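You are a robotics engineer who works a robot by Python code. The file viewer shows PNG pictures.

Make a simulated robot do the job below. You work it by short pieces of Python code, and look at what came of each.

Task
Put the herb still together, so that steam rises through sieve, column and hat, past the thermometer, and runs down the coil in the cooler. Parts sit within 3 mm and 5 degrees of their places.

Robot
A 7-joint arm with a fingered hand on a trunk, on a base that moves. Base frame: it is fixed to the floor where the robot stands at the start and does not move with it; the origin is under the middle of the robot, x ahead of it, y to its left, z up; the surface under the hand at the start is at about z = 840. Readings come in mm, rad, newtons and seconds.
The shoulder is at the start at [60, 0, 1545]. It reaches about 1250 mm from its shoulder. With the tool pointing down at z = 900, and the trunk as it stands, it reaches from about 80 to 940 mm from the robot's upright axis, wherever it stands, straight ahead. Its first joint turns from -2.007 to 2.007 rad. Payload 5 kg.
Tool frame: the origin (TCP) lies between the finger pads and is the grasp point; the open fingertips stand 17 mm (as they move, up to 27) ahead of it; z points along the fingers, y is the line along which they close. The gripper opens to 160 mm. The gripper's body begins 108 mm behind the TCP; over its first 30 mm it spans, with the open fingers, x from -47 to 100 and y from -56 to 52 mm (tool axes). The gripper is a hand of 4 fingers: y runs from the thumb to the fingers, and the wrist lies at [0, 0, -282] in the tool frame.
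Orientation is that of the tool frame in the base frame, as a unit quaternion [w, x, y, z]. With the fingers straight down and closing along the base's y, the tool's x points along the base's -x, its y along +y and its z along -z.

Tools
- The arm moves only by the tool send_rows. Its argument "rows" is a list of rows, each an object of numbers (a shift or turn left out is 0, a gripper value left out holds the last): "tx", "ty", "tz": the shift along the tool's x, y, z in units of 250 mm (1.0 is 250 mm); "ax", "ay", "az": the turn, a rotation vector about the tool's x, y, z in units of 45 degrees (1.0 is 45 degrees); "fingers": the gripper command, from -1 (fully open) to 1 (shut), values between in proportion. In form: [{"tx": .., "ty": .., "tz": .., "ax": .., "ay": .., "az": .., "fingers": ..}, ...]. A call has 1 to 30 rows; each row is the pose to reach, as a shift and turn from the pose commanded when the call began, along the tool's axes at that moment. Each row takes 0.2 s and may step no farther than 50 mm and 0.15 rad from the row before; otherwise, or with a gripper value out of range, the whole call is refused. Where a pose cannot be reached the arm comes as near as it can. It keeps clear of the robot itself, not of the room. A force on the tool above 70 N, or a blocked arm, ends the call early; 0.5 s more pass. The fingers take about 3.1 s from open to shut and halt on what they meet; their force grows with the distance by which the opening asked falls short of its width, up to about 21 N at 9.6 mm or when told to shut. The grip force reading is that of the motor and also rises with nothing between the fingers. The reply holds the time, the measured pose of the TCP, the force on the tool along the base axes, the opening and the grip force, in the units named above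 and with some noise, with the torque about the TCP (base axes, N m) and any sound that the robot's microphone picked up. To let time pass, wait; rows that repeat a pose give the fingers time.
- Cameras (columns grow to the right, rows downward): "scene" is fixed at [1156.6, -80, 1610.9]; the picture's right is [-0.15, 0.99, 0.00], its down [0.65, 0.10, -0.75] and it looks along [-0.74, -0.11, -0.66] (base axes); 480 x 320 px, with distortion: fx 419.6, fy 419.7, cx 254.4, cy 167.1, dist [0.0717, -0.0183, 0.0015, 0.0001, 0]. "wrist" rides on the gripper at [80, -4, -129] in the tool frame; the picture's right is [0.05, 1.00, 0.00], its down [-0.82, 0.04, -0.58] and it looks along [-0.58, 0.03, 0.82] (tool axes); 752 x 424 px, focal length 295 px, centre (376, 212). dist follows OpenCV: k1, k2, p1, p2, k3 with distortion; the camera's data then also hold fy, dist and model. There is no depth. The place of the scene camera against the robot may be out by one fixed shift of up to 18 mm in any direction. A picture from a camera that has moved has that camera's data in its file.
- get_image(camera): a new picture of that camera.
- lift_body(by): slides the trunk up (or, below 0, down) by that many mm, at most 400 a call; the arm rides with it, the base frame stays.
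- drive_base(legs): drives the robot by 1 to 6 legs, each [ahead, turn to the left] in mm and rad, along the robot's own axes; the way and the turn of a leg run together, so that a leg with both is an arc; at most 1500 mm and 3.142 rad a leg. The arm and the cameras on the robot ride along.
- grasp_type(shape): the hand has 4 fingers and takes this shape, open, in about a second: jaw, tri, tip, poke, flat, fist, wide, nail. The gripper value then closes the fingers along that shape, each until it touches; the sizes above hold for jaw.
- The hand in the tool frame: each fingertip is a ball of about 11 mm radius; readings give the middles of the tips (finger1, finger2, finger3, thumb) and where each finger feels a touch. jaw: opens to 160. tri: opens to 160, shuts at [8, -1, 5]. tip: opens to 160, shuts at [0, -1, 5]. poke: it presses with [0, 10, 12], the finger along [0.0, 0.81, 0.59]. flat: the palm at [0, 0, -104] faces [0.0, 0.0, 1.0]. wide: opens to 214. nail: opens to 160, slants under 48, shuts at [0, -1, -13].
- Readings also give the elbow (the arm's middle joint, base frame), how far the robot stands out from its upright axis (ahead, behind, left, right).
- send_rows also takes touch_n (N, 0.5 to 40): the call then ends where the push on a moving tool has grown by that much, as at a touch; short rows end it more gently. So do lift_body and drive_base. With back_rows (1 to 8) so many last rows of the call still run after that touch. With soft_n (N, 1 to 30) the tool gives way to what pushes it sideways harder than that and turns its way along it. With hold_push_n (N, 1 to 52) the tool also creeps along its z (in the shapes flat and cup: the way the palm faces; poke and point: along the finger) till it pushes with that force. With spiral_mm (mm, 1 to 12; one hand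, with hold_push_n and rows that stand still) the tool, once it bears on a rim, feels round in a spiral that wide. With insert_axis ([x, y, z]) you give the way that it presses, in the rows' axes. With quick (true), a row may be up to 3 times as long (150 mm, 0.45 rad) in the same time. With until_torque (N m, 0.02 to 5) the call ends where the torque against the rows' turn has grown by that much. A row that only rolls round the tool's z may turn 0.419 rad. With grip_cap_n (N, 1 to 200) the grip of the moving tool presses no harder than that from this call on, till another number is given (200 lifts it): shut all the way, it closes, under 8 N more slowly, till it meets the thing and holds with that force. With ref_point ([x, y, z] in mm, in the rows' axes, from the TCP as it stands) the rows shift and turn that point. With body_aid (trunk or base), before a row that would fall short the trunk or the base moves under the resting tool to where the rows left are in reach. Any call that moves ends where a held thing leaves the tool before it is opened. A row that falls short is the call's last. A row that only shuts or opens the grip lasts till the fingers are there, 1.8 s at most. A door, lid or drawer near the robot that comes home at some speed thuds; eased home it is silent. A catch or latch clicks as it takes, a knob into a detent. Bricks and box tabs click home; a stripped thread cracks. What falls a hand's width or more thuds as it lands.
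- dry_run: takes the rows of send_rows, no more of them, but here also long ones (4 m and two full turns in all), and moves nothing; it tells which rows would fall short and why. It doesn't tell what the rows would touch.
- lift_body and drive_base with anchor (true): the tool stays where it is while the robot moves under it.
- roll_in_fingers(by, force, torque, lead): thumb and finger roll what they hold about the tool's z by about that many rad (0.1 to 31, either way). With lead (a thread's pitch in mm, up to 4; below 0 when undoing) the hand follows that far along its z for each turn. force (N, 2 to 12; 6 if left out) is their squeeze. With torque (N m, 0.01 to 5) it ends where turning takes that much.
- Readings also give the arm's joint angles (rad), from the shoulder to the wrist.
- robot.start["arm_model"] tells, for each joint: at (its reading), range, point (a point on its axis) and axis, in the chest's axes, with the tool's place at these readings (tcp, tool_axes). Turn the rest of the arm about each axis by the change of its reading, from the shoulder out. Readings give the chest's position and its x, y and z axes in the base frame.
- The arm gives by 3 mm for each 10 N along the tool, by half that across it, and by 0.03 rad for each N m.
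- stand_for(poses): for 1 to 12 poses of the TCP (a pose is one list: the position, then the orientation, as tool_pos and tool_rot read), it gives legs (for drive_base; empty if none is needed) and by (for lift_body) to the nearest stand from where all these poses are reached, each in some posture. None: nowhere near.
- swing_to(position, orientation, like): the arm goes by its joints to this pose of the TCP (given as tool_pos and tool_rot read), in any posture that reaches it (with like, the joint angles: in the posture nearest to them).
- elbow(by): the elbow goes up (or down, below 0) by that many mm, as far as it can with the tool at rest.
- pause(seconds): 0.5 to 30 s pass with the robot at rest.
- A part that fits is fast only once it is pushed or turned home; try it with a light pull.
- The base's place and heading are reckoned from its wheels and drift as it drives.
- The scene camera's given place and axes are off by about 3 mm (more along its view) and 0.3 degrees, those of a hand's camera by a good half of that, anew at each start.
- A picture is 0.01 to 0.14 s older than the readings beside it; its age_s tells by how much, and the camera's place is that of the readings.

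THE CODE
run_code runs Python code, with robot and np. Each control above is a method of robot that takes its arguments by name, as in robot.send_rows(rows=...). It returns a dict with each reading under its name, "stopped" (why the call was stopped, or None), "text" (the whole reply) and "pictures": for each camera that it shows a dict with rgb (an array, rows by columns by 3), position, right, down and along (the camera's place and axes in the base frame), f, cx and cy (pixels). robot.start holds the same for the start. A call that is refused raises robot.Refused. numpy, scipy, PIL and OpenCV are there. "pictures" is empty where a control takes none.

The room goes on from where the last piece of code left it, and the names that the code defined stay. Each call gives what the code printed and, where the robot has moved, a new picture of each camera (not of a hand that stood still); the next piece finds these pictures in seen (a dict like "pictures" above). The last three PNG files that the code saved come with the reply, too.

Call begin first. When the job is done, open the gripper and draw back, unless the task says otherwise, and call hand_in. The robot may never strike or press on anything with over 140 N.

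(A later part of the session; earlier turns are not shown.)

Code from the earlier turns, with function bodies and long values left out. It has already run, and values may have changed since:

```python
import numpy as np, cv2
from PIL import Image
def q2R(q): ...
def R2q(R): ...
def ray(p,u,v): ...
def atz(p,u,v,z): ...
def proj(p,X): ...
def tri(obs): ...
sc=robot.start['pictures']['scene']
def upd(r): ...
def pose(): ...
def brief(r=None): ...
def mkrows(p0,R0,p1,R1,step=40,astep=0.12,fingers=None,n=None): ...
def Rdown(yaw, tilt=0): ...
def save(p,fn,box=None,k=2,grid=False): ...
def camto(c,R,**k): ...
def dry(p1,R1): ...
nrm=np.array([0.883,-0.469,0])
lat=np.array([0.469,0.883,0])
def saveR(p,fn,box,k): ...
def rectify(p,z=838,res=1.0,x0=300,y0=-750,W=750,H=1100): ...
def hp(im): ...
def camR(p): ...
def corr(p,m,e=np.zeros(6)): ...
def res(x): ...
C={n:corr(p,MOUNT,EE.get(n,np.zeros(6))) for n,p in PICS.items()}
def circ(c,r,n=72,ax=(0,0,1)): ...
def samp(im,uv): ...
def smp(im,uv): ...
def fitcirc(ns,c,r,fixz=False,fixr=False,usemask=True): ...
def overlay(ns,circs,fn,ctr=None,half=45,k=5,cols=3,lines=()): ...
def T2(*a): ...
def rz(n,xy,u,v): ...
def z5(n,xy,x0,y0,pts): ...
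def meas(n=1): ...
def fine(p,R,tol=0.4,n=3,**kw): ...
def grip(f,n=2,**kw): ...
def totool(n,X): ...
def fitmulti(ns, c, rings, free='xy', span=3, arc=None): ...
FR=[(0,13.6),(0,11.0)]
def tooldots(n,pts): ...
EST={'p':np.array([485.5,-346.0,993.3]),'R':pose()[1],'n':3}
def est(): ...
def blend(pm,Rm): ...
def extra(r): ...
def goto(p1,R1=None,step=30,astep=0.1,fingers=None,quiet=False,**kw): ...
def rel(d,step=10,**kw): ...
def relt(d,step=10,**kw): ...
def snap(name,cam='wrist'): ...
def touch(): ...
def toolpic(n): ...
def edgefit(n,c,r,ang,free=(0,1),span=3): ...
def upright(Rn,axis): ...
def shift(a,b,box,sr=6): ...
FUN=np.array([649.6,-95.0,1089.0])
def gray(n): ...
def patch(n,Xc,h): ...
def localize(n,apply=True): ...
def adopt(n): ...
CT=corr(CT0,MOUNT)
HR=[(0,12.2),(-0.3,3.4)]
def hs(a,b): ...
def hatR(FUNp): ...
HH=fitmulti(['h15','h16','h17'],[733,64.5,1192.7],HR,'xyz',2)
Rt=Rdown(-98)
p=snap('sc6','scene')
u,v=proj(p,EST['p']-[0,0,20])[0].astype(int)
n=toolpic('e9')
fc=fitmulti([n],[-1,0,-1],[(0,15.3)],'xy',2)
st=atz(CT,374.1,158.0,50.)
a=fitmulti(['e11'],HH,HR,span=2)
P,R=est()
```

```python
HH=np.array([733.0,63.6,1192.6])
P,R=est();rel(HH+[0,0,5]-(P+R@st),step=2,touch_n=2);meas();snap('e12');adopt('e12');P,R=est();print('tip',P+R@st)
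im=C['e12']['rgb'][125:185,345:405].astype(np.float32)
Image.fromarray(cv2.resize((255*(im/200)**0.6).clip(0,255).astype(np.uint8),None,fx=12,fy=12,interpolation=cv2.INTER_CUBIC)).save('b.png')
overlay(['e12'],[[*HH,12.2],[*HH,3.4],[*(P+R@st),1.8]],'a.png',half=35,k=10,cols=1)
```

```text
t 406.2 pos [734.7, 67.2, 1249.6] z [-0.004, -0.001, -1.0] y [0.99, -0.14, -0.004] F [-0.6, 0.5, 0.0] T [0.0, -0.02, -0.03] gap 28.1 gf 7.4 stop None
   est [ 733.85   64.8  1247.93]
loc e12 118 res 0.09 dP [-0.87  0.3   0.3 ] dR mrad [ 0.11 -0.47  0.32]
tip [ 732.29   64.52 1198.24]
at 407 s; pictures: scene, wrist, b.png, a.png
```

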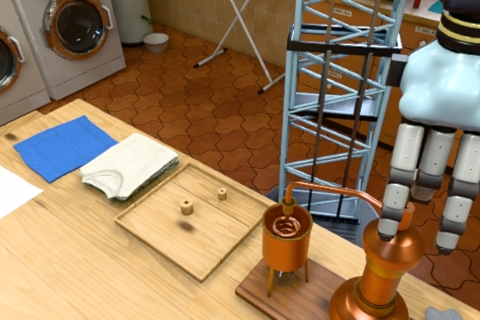

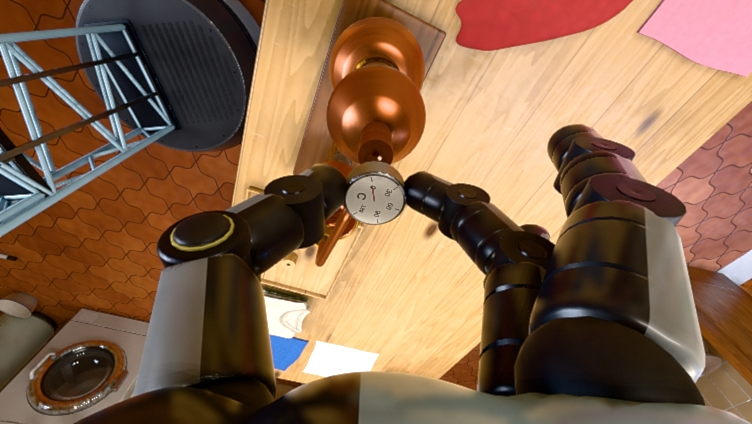

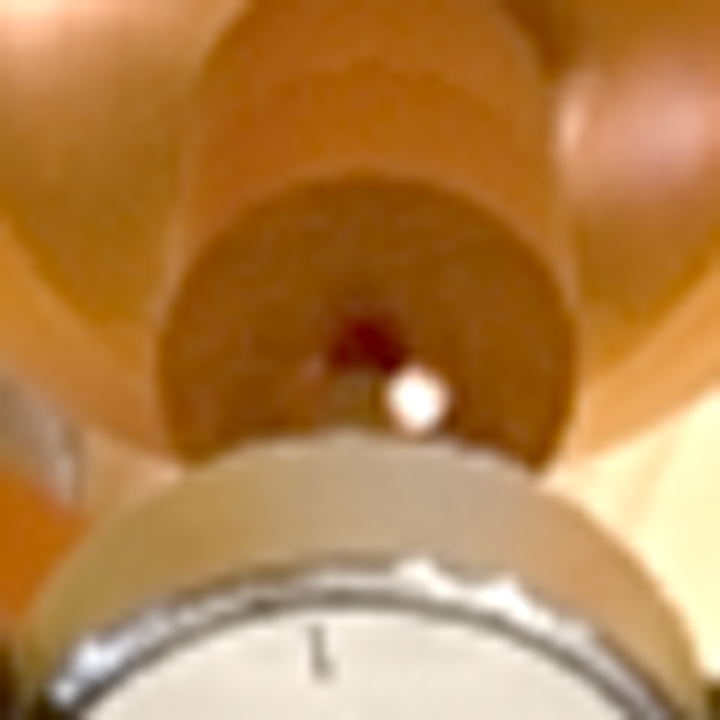

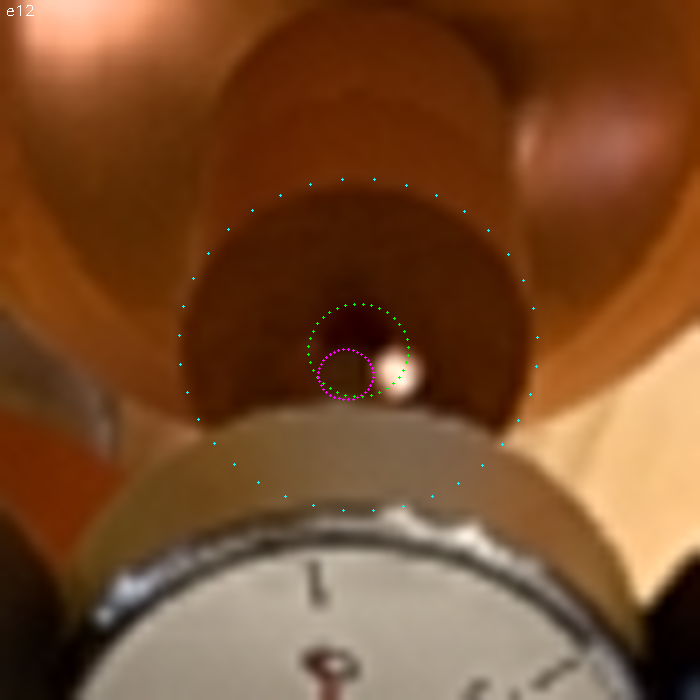

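```python
rel([0.7,-1.0,-2.5],step=1,touch_n=2);snap('e13');adopt('e13');P,R=est();print('tip',P+R@st)
r=rel([0,0,-15],step=0.7,touch_n=1.8);meas(2);snap('e14');adopt('e14');P,R=est();print('tip',P+R@st,touch(),shift('e12','e14',(352,178,398,222)))
Image.fromarray(np.hstack([cv2.resize(C[n]['rgb'][120:240,325:425],None,fx=6,fy=6,interpolation=cv2.INTER_CUBIC) for n in ('e13','e14')])).save('a.png')
```

```text
t 407.8 pos [735.7, 64.0, 1246.2] z [-0.004, -0.001, -1.0] y [0.99, -0.14, -0.004] F [-0.1, 0.8, -0.8] T [0.04, 0.0, 0.02] gap 28.1 gf 7.7 stop None
   est [ 734.02   64.2  1245.82]
loc e13 119 res 0.11 dP [-0.55 -0.03 -0.88] dR mrad [-1.69 -0.48 -0.27]
tip [ 732.93   63.13 1194.85]
t 412.6 pos [736.1, 66.1, 1231.2] z [-0.002, -0.001, -1.0] y [0.99, -0.14, -0.001] F [-0.7, -0.3, 0.2] T [-0.02, 0.0, 0.0] gap 28.1 gf 7.6 stop None
   est [ 734.05   64.3  1230.08]
loc e14 115 res 0.09 dP [-0.22  0.19  0.01] dR mrad [ 0.29 -0.65  0.47]
tip [ 733.25   63.94 1180.11] ['mean force: [0.25, 0.34, -0.2]', 'touch: [-, [-2.4, 16.8, 6.1], -, [-1.8, -16.7, 4.3]]'] [-0.01  0.05  0.96]
at 414 s; pictures: scene, wrist, a.png
```

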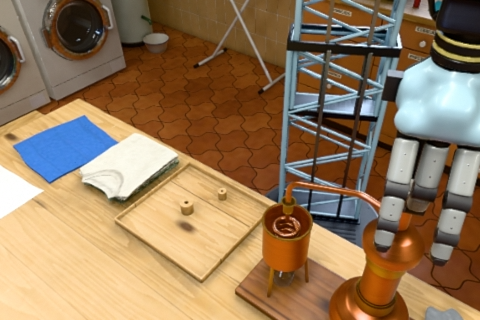

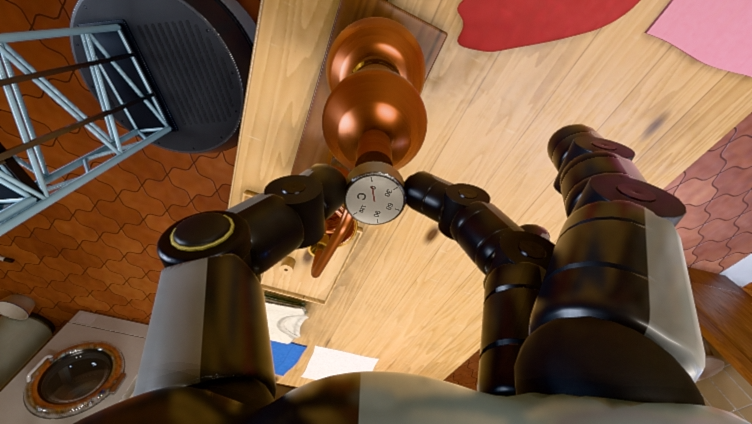

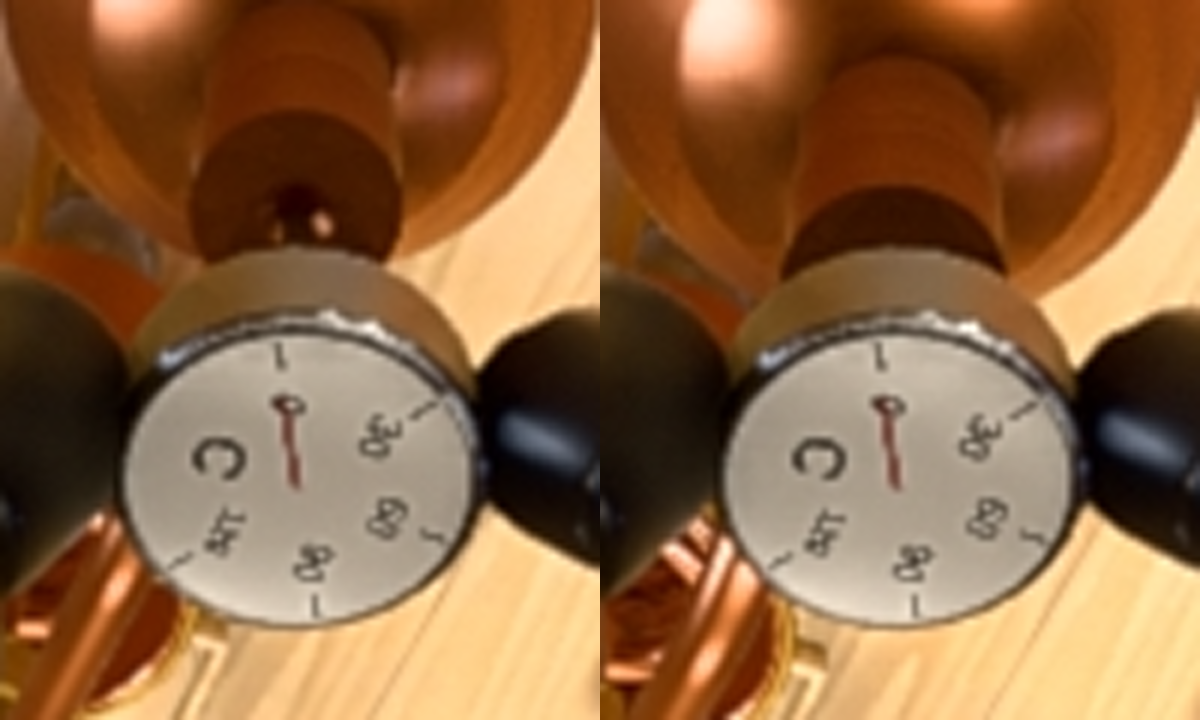

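```python
r=rel([0,0,-20],step=1.0,touch_n=2.2)
if not r['stopped']: r=rel([0,0,-12],step=0.6,touch_n=2.5)
meas(2);snap('e15');adopt('e15');P,R=est();print('tip',P+R@st,'dial bottom',P+R@[-.5,0,10.5],touch(),shift('e12','e15',(352,178,398,222)))
save(C['e15'],'a.png',(300,100,450,260),5)
```

```text
!! ["stopped in row 20: the force on the tool changed by as much as was asked; the commanded pose now lies on the row's line, as far along as the tool got"]
t 418.4 pos [736.2, 64.9, 1213.1] z [-0.002, -0.001, -1.0] y [0.99, -0.14, -0.001] F [-0.1, -0.7, 1.6] T [0.0, 0.03, 0.02] gap 28.3 gf 8.2 stop stopped in row 20: the force on the tool changed by as much as was asked; the commanded pose now lies on the row's line, as far along as the tool got
   est [ 736.2   64.9 1213.1]
loc e15 123 res 0.07 dP [-1.16 -0.25 -0.14] dR mrad [-0.21 -0.02  0.46]
tip [ 734.09   63.83 1162.28] dial bottom [ 734.7    64.07 1201.77] ['mean force: [-0.4, 0.15, 1.28]', 'touch: [-, [-2.0, 16.0, 6.7], -, [-1.9, -17.5, 4.1]]'] [-0.14  0.41  0.71]
at 419 s; pictures: scene, wrist, a.png
```

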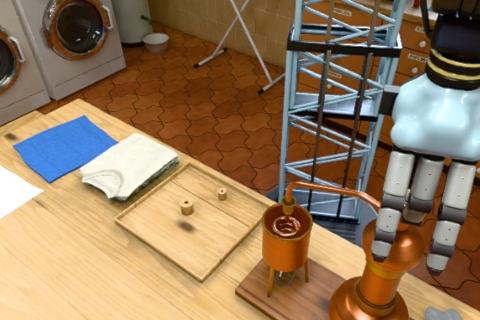

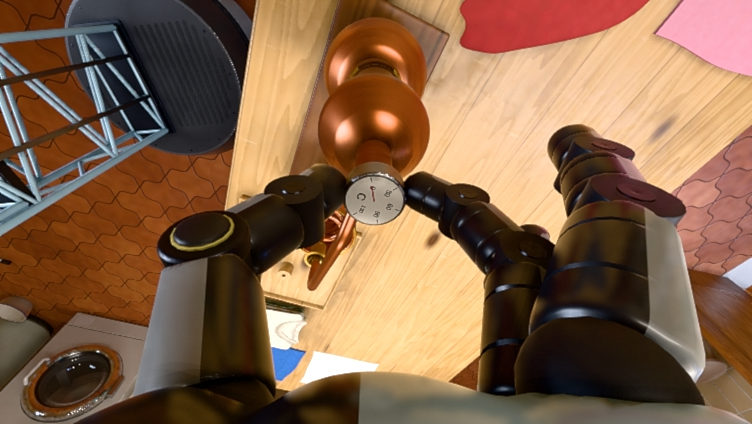

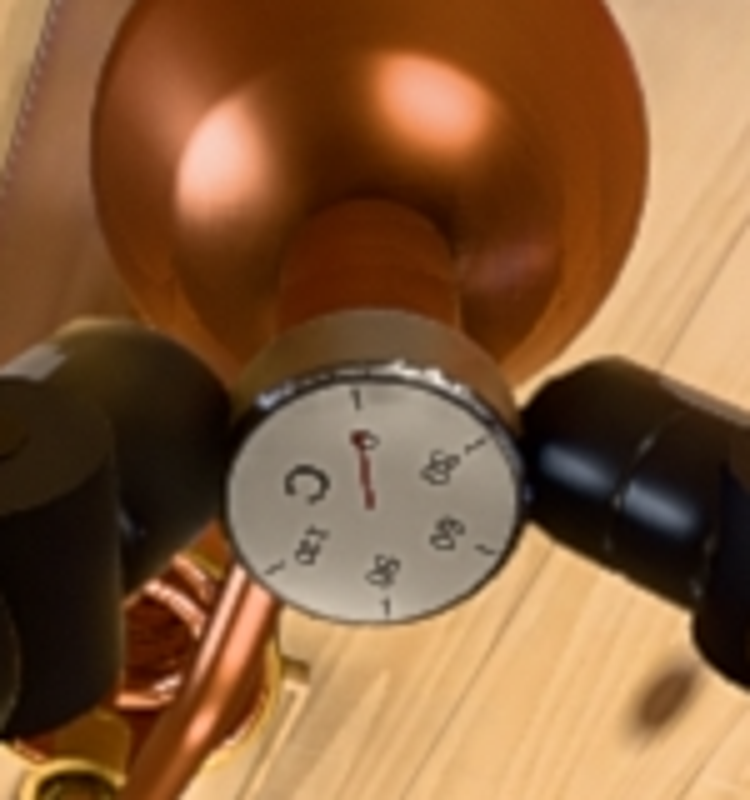

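```python
r=rel([0,0,-5],step=0.5,touch_n=3.0);meas(2);snap('e16');adopt('e16');P,R=est();print('dial bottom',P+R@[-.5,0,10.5],touch(),shift('e15','e16',(352,178,398,222)))
grip(0.55,2);grip(0.3,2);snap('e17');print(shift('e16','e17',(352,178,398,222)))
rel([0,0,70],step=6);snap('e18');adopt('e18')
a=fitmulti(['e18'],[733,63.6,1213.5],[(0,15.3)]);print(a)
goto([640,112,1300],Rdown(-28,0),step=15,astep=.08)
upd(robot.grasp_type(shape='jaw'))
goto([640,112,1270],Rdown(-28,-20),step=15,astep=.08)
dry([650,107,1215],Rdown(-28,-45))
```

```text
!! ["stopped in row 5: the force on the tool changed by as much as was asked; the commanded pose now lies on the row's line, as far along as the tool got"]
t 420.9 pos [736.3, 65.1, 1212.9] z [-0.002, -0.001, -1.0] y [0.99, -0.14, -0.001] F [-0.5, -1.5, 1.5] T [0.0, 0.0, 0.0] gap 28.4 gf 8.3 stop stopped in row 5: the force on the tool changed by as much as was asked; the commanded pose now lies on the row's line, as far along as the tool got
   est [ 736.3   65.1 1212.9]
loc e16 114 res 0.08 dP [-1.45 -0.39 -0.77] dR mrad [0.28 0.75 0.49]
dial bottom [ 734.76   64.21 1201.63] ['mean force: [-0.09, -0.18, 1.52]', 'touch: [-, [-2.2, 16.2, 6.2], -, [-2.0, -17.7, 3.8]]'] [-0.09  0.11  0.93]
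t 423.4 pos [736.9, 65.2, 1212.7] z [-0.002, -0.001, -1.0] y [0.99, -0.14, -0.001] F [0.5, -0.7, 0.5] T [0.02, -0.02, 0.01] gap 35.1 gf 0.1 stop None
[[29.3, 118.8, -11.2], [-0.4, 28.5, 5.9], [-29.8, 117.1, -8.2], [0.3, -30.6, 4.5]] []
t 424.5 pos [736.9, 65.3, 1212.7] z [-0.002, -0.001, -1.0] y [0.99, -0.14, -0.001] F [0.3, 0.2, 0.8] T [0.01, 0.02, -0.02] gap 55.1 gf 0.0 stop None
[[30.3, 124.2, -14.2], [0.0, 39.1, 6.4], [-30.6, 124.8, -14.5], [-0.7, -41.1, 5.0]] []
[-0.01  1.01  0.97]
t 427.3 pos [735.1, 64.6, 1281.5] z [-0.002, -0.001, -1.0] y [0.99, -0.14, -0.001] F [-0.2, 0.2, 0.2] T [0.01, -0.03, 0.02] gap 55.1 gf 0.0 stop None
   est [ 735.1    64.63 1282.03]
loc e18 128 res 0.07 dP [-0.54 -0.22 -0.24] dR mrad [-0.56 -0.79 -0.02]
[ 734.45   63.17 1213.5 ]
t 430.9 pos [642.0, 114.1, 1302.2] z [0.003, -0.003, -1.0] y [0.464, 0.886, -0.001] F [0.1, -1.4, -0.7] T [0.03, -0.02, -0.03] gap 55.1 gf 0.0 stop None
   est [ 640.67  112.7  1300.73]
t 433.5 pos [641.4, 112.5, 1269.1] z [0.297, -0.158, -0.942] y [0.472, 0.882, 0.001] F [0.6, -0.7, -0.8] T [0.05, -0.01, -0.01] gap 160.0 gf 0.0 stop None
   est [ 640.35  112.12 1269.78]
every row is in reach
fingertips at the last pose, as now bent (base frame): [[677.0, 194.0, 1190.0], [696.0, 183.0, 1211.0], [714.0, 174.0, 1233.0], [609.0, 23.0, 1213.0]]
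at 433 s; pictures: scene, wrist
```

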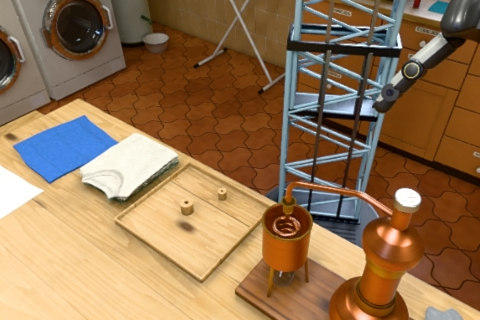

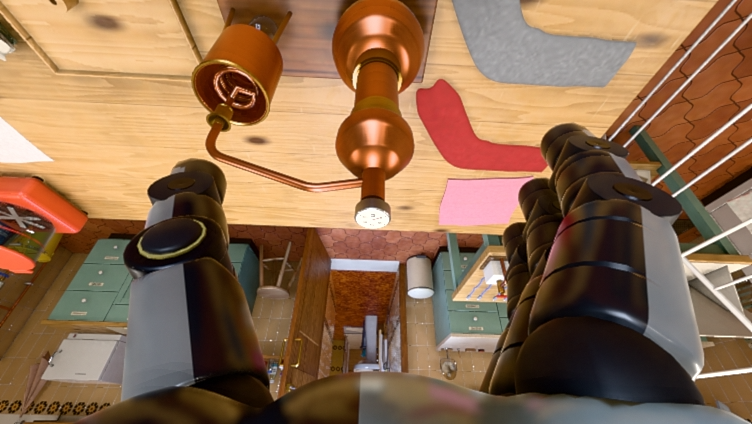

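```python
goto([645,110,1200],Rdown(-28,-52),step=10,astep=.06);meas();snap('f1')
save(C['f1'],'a.png',(320,170,440,300),8,True)
print([rz('f1',np.array([733.3,63.6]),u,v) for u,v in [(376,230),(376,250),(376,270)]])
goto(np.array([645,110,1090])-70*lat-15*nrm,Rdown(-28,-50),step=10,astep=.06,touch_n=4);meas();snap('f2')
saveR(C['f2'],'b.png',(220,60,540,400),3.2)
```

```text
t 436.0 pos [645.2, 109.8, 1199.9] z [0.695, -0.366, -0.619] y [0.467, 0.884, 0.002] F [-0.3, -0.4, -0.7] T [0.07, 0.02, 0.01] gap 160.0 gf 0.0 stop None
   est [ 645.04  109.96 1199.98]
[(4.4, 1218.4), (5.1, 1235.5), (5.9, 1252.4)]
t 442.2 pos [600.5, 54.3, 1089.7] z [0.679, -0.358, -0.641] y [0.466, 0.885, -0.001] F [0.1, -0.2, 0.1] T [0.02, 0.01, 0.01] gap 160.0 gf 0.1 stop None
   est [ 599.45   54.92 1089.9 ]
at 443 s; pictures: scene, wrist, a.png, b.png
```

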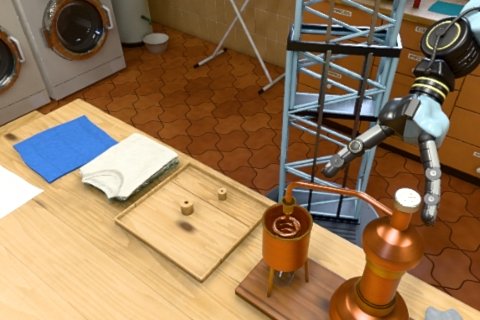

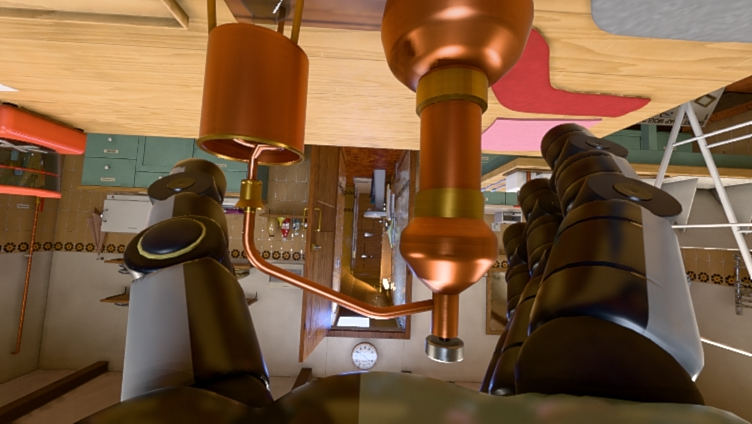

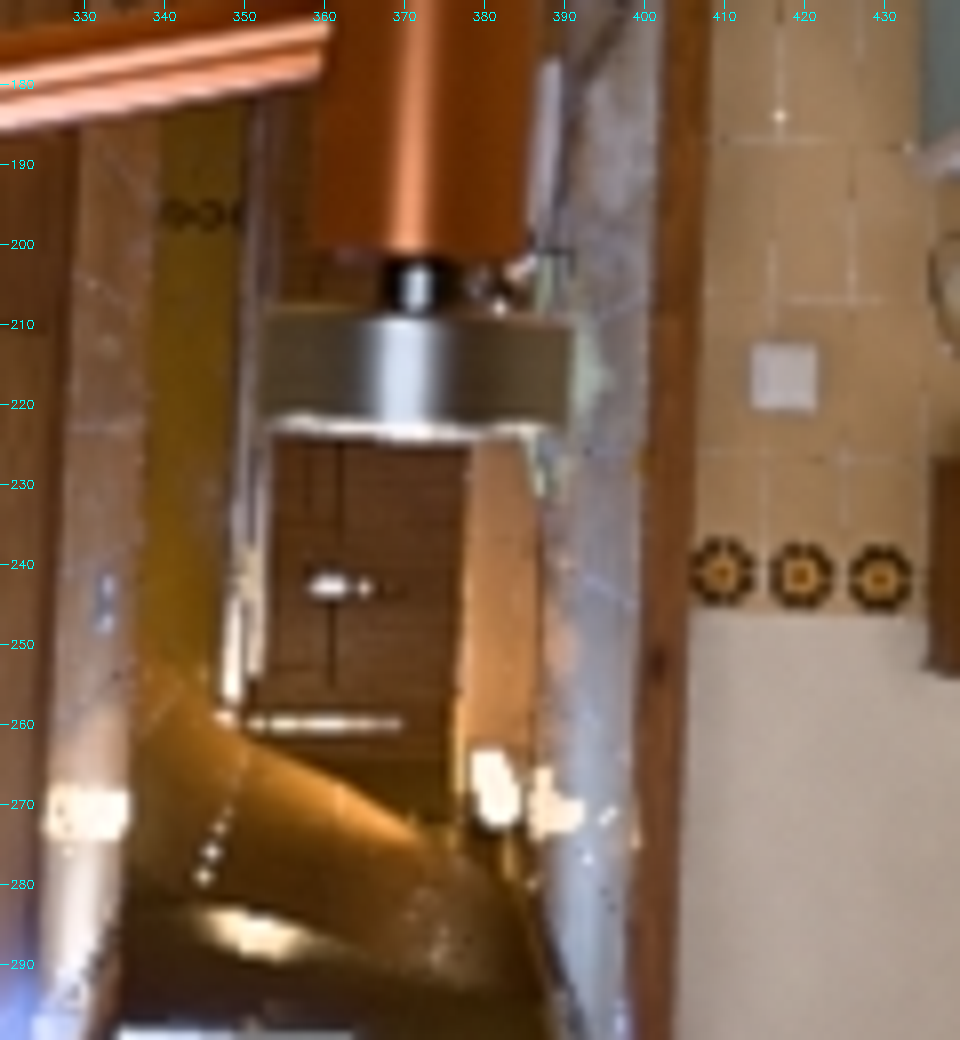

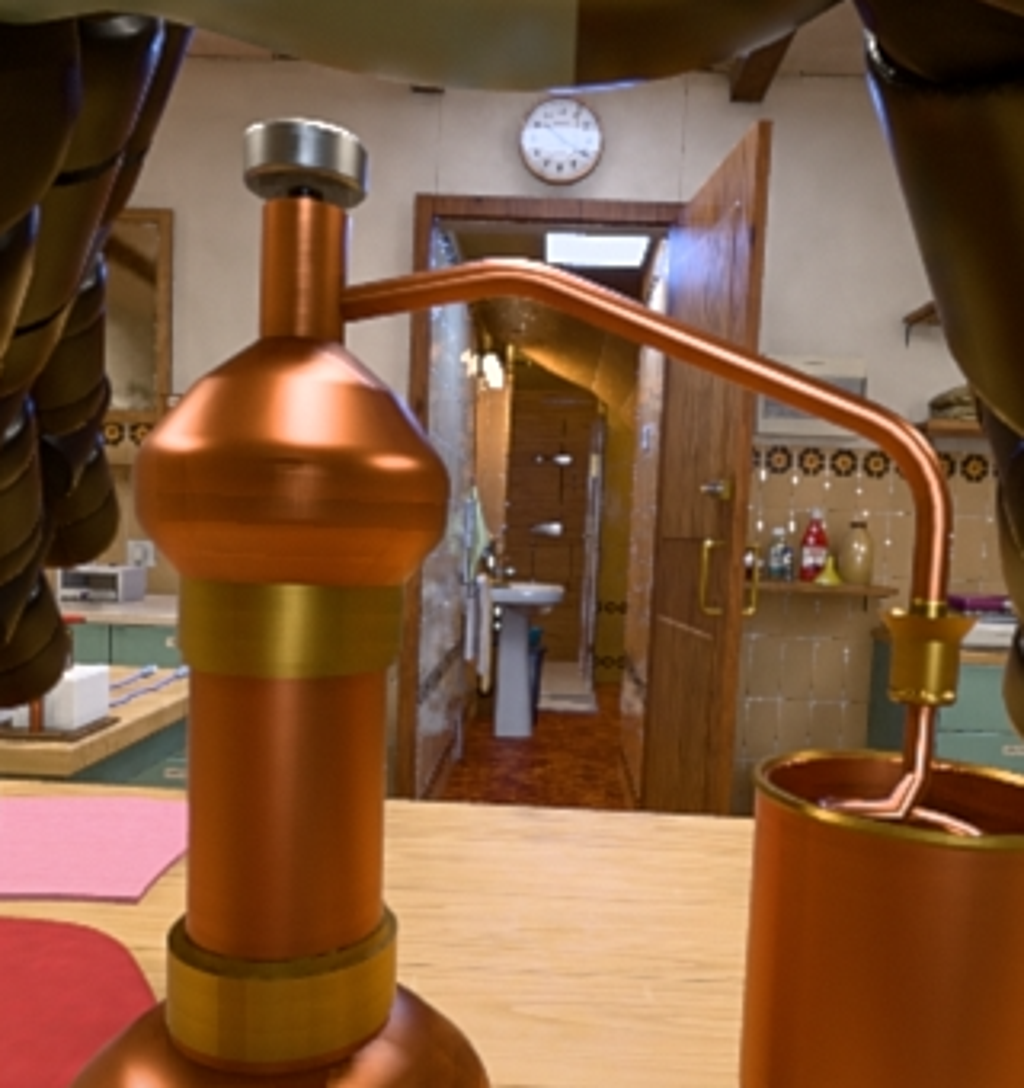

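```python
ax=np.array([732.5,63.8])
def pt(a,b): return (540-a/3.2-.5,400-b/3.2-.5)
for nm,l,r in [('pot collar',(168,985),(397,985)),('column low',(187,900),(384,900)),('column high',(188,690),(385,690)),('hat collar',(180,620),(401,625)),('belly',(136,490),(448,495)),('neck',(262,230),(346,232)),('dial',(244,160),(367,165))]:
    a=rz('f2',ax,*pt(*l));b=rz('f2',ax,*pt(*r));print(nm,'centre',round((a[0]+b[0])/2,1),'r',round(abs(a[0]-b[0])/2,1),'z',round((a[1]+b[1])/2,1))
saveR(C['f2'],'a.png',(400,165,505,240),10)
saveR(C['f2'],'b.png',(225,150,285,230),10)
```

```text
pot collar centre -0.6 r 32.6 z 973.1
column low centre -0.7 r 28.0 z 998.2
column high centre 0.5 r 27.4 z 1059.9
hat collar centre -0.2 r 30.6 z 1079.3
belly centre -0.6 r 42.3 z 1115.8
neck centre -0.6 r 11.3 z 1188.0
dial centre -0.7 r 16.5 z 1206.2
at 443 s; pictures: a.png, b.png
```

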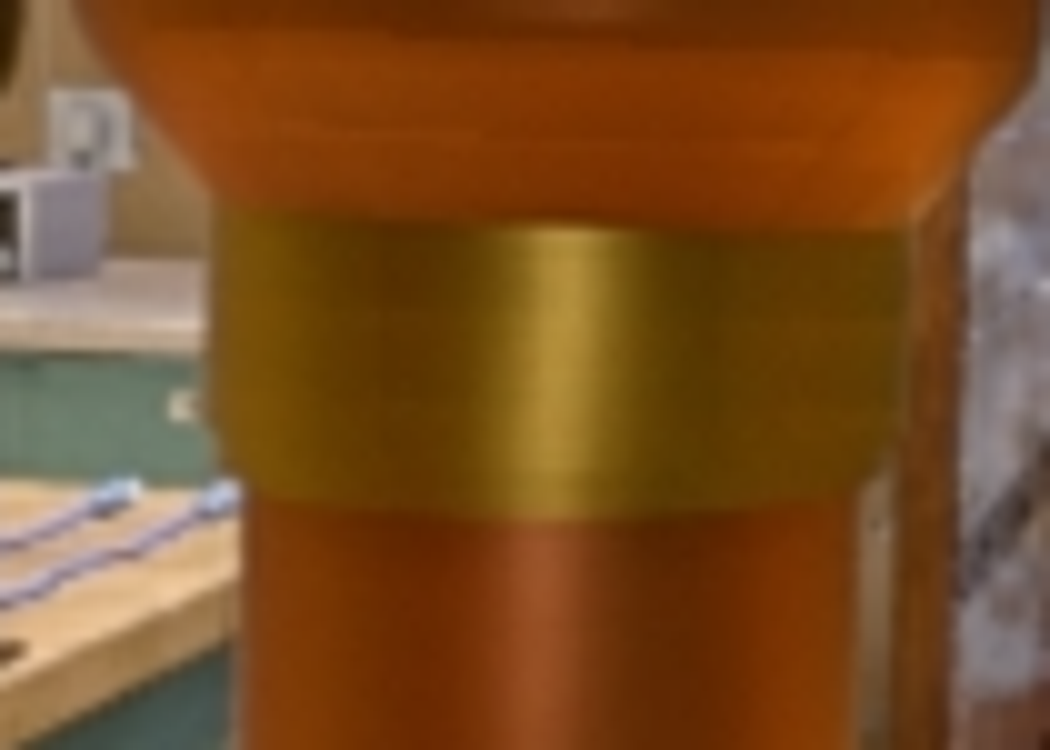

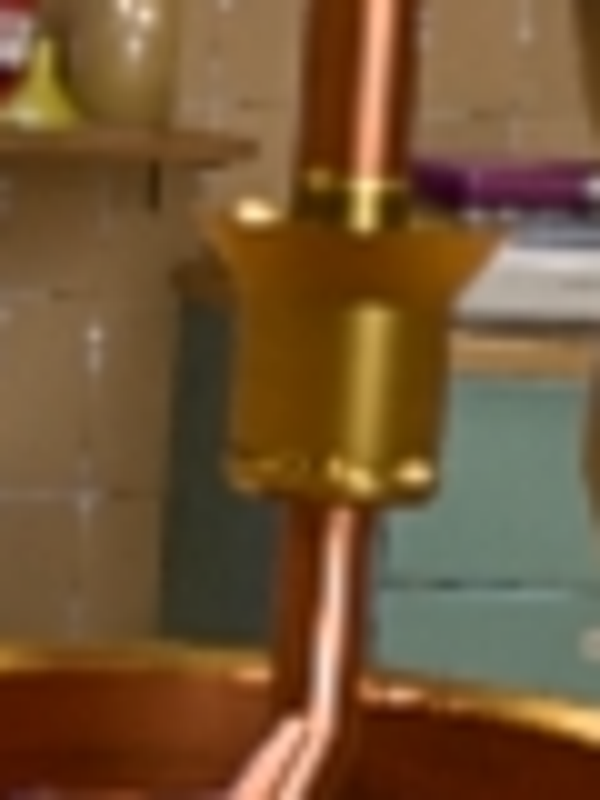

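```python
goto(EST['p']-25*nrm+[0,0,20],Rdown(-28,-35),step=8,astep=.06)
goto([540,60,1260],Rdown(-28,0),step=15,astep=.06);snap('z1');adopt('z1')
print('dial',fitmulti(['z1'],[733.5,63.6,1212.5],[(0,15.3)]),'funnel',fitmulti(['z1'],FUN,FR))
goto([450,-150,1300],Rdown(-15,0),step=25)
try: goto([400,-500,1250],Rdown(0,0),step=30)
except RuntimeError as e: print(e)
upd(robot.pause(seconds=3));brief()
p=snap('end','scene')
Image.fromarray(np.vstack([cv2.resize(x[100:320],None,fx=2.6,fy=2.6,interpolation=cv2.INTER_CUBIC) for x in (sc['rgb'],p['rgb'])])).save('a.png')
```

```text
t 444.5 pos [576.4, 67.4, 1109.6] z [0.507, -0.27, -0.819] y [0.469, 0.883, -0.001] F [-0.3, -0.8, 0.9] T [0.01, 0.03, 0.02] gap 160.0 gf 0.0 stop None
   est [ 577.27   66.79 1110.06]
t 447.3 pos [539.8, 60.0, 1261.4] z [0.001, -0.004, -1.0] y [0.47, 0.883, -0.003] F [0.1, 0.3, 0.0] T [-0.05, 0.02, 0.0] gap 160.0 gf 0.1 stop None
   est [ 539.93   60.   1260.47]
loc z1 206 res 0.13 dP [ 0.12 -0.98 -0.1 ] dR mrad [-1.56 -0.82  0.47]
dial [ 733.35   63.07 1212.5 ] funnel [ 648.79  -95.61 1089.  ]
t 449.9 pos [450.0, -148.7, 1297.6] z [-0.001, 0.004, -1.0] y [0.264, 0.965, 0.004] F [-0.1, 0.4, -0.1] T [0.0, 0.0, 0.0] gap 160.0 gf 0.1 stop None
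   est [ 450.   -149.57 1299.2 ]
t 452.9 pos [396.4, -497.3, 1249.6] z [-0.006, 0.006, -1.0] y [0.002, 1.0, 0.006] F [-0.6, -0.5, -0.4] T [-0.03, -0.02, 0.01] gap 160.0 gf 0.0 stop None
off by 4.5
t 455.9 pos [398.4, -498.4, 1248.3] z [-0.006, 0.006, -1.0] y [0.004, 1.0, 0.006] F [-0.1, 0.4, -0.6] T [0.03, 0.02, -0.04] gap 160.0 gf 0.0 stop None
at 456 s; pictures: scene, wrist, a.png
```

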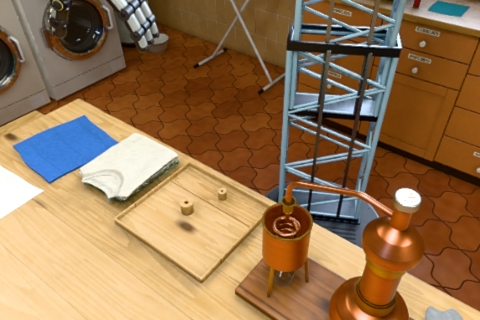

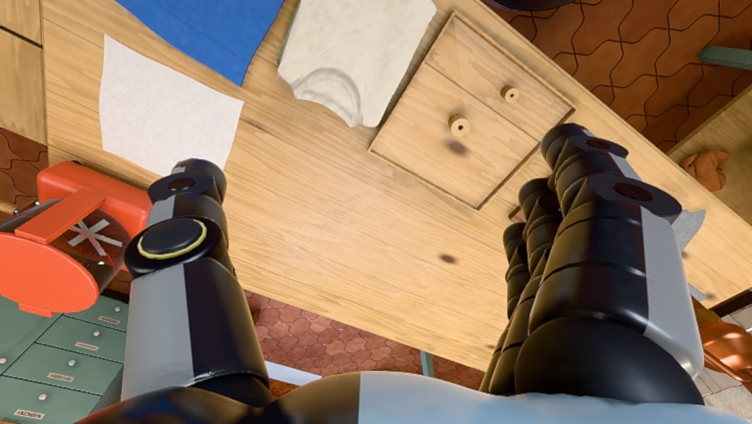

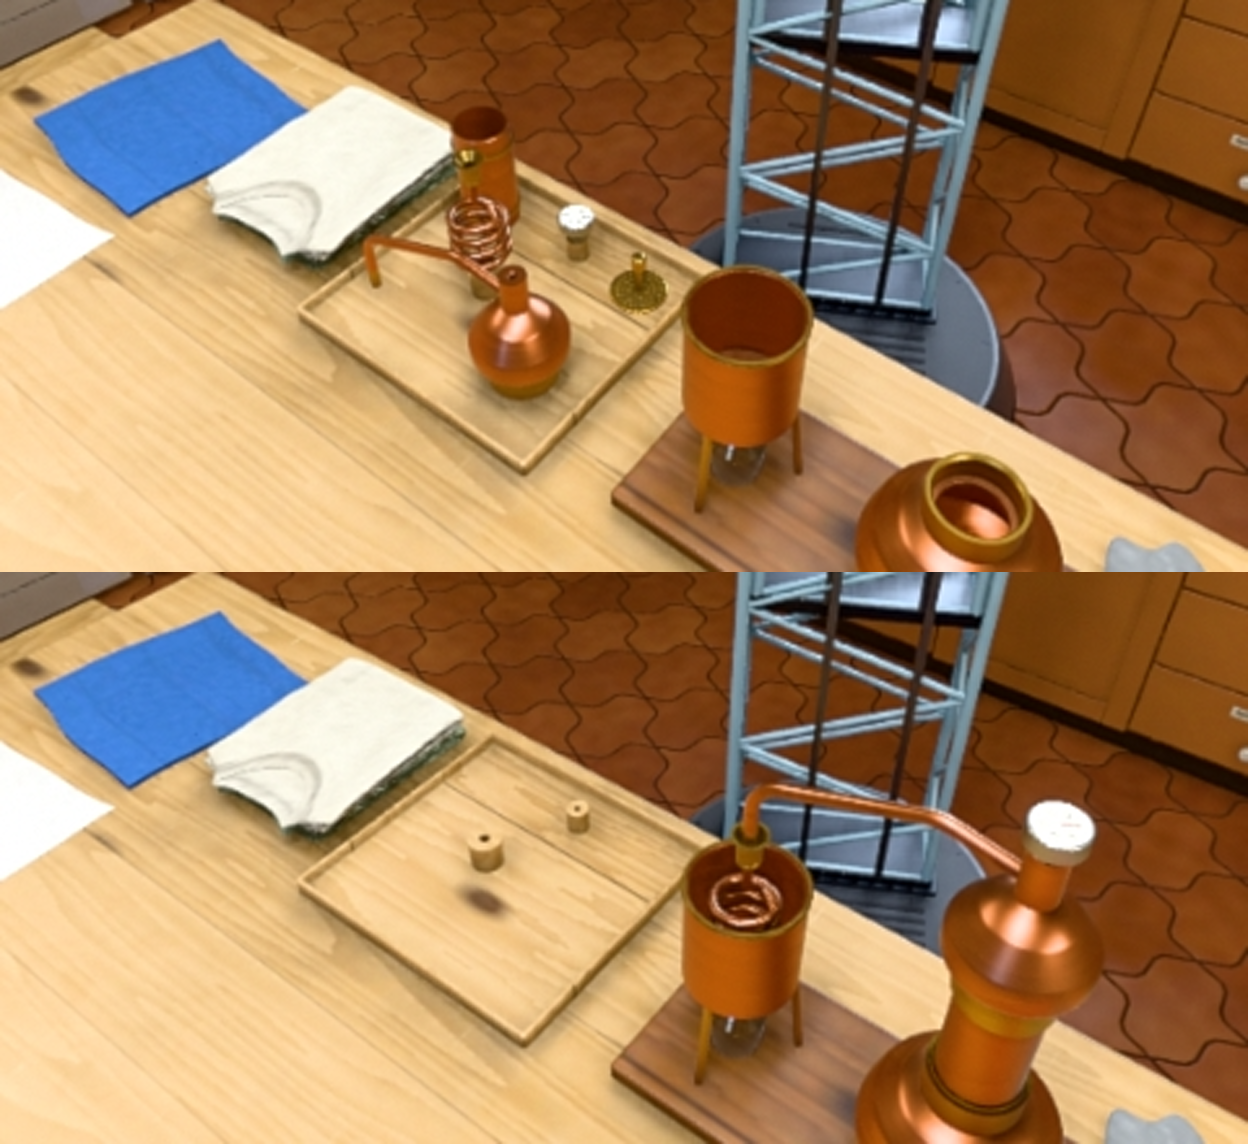

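Request:
hand_in()

```text
Handed in.
```

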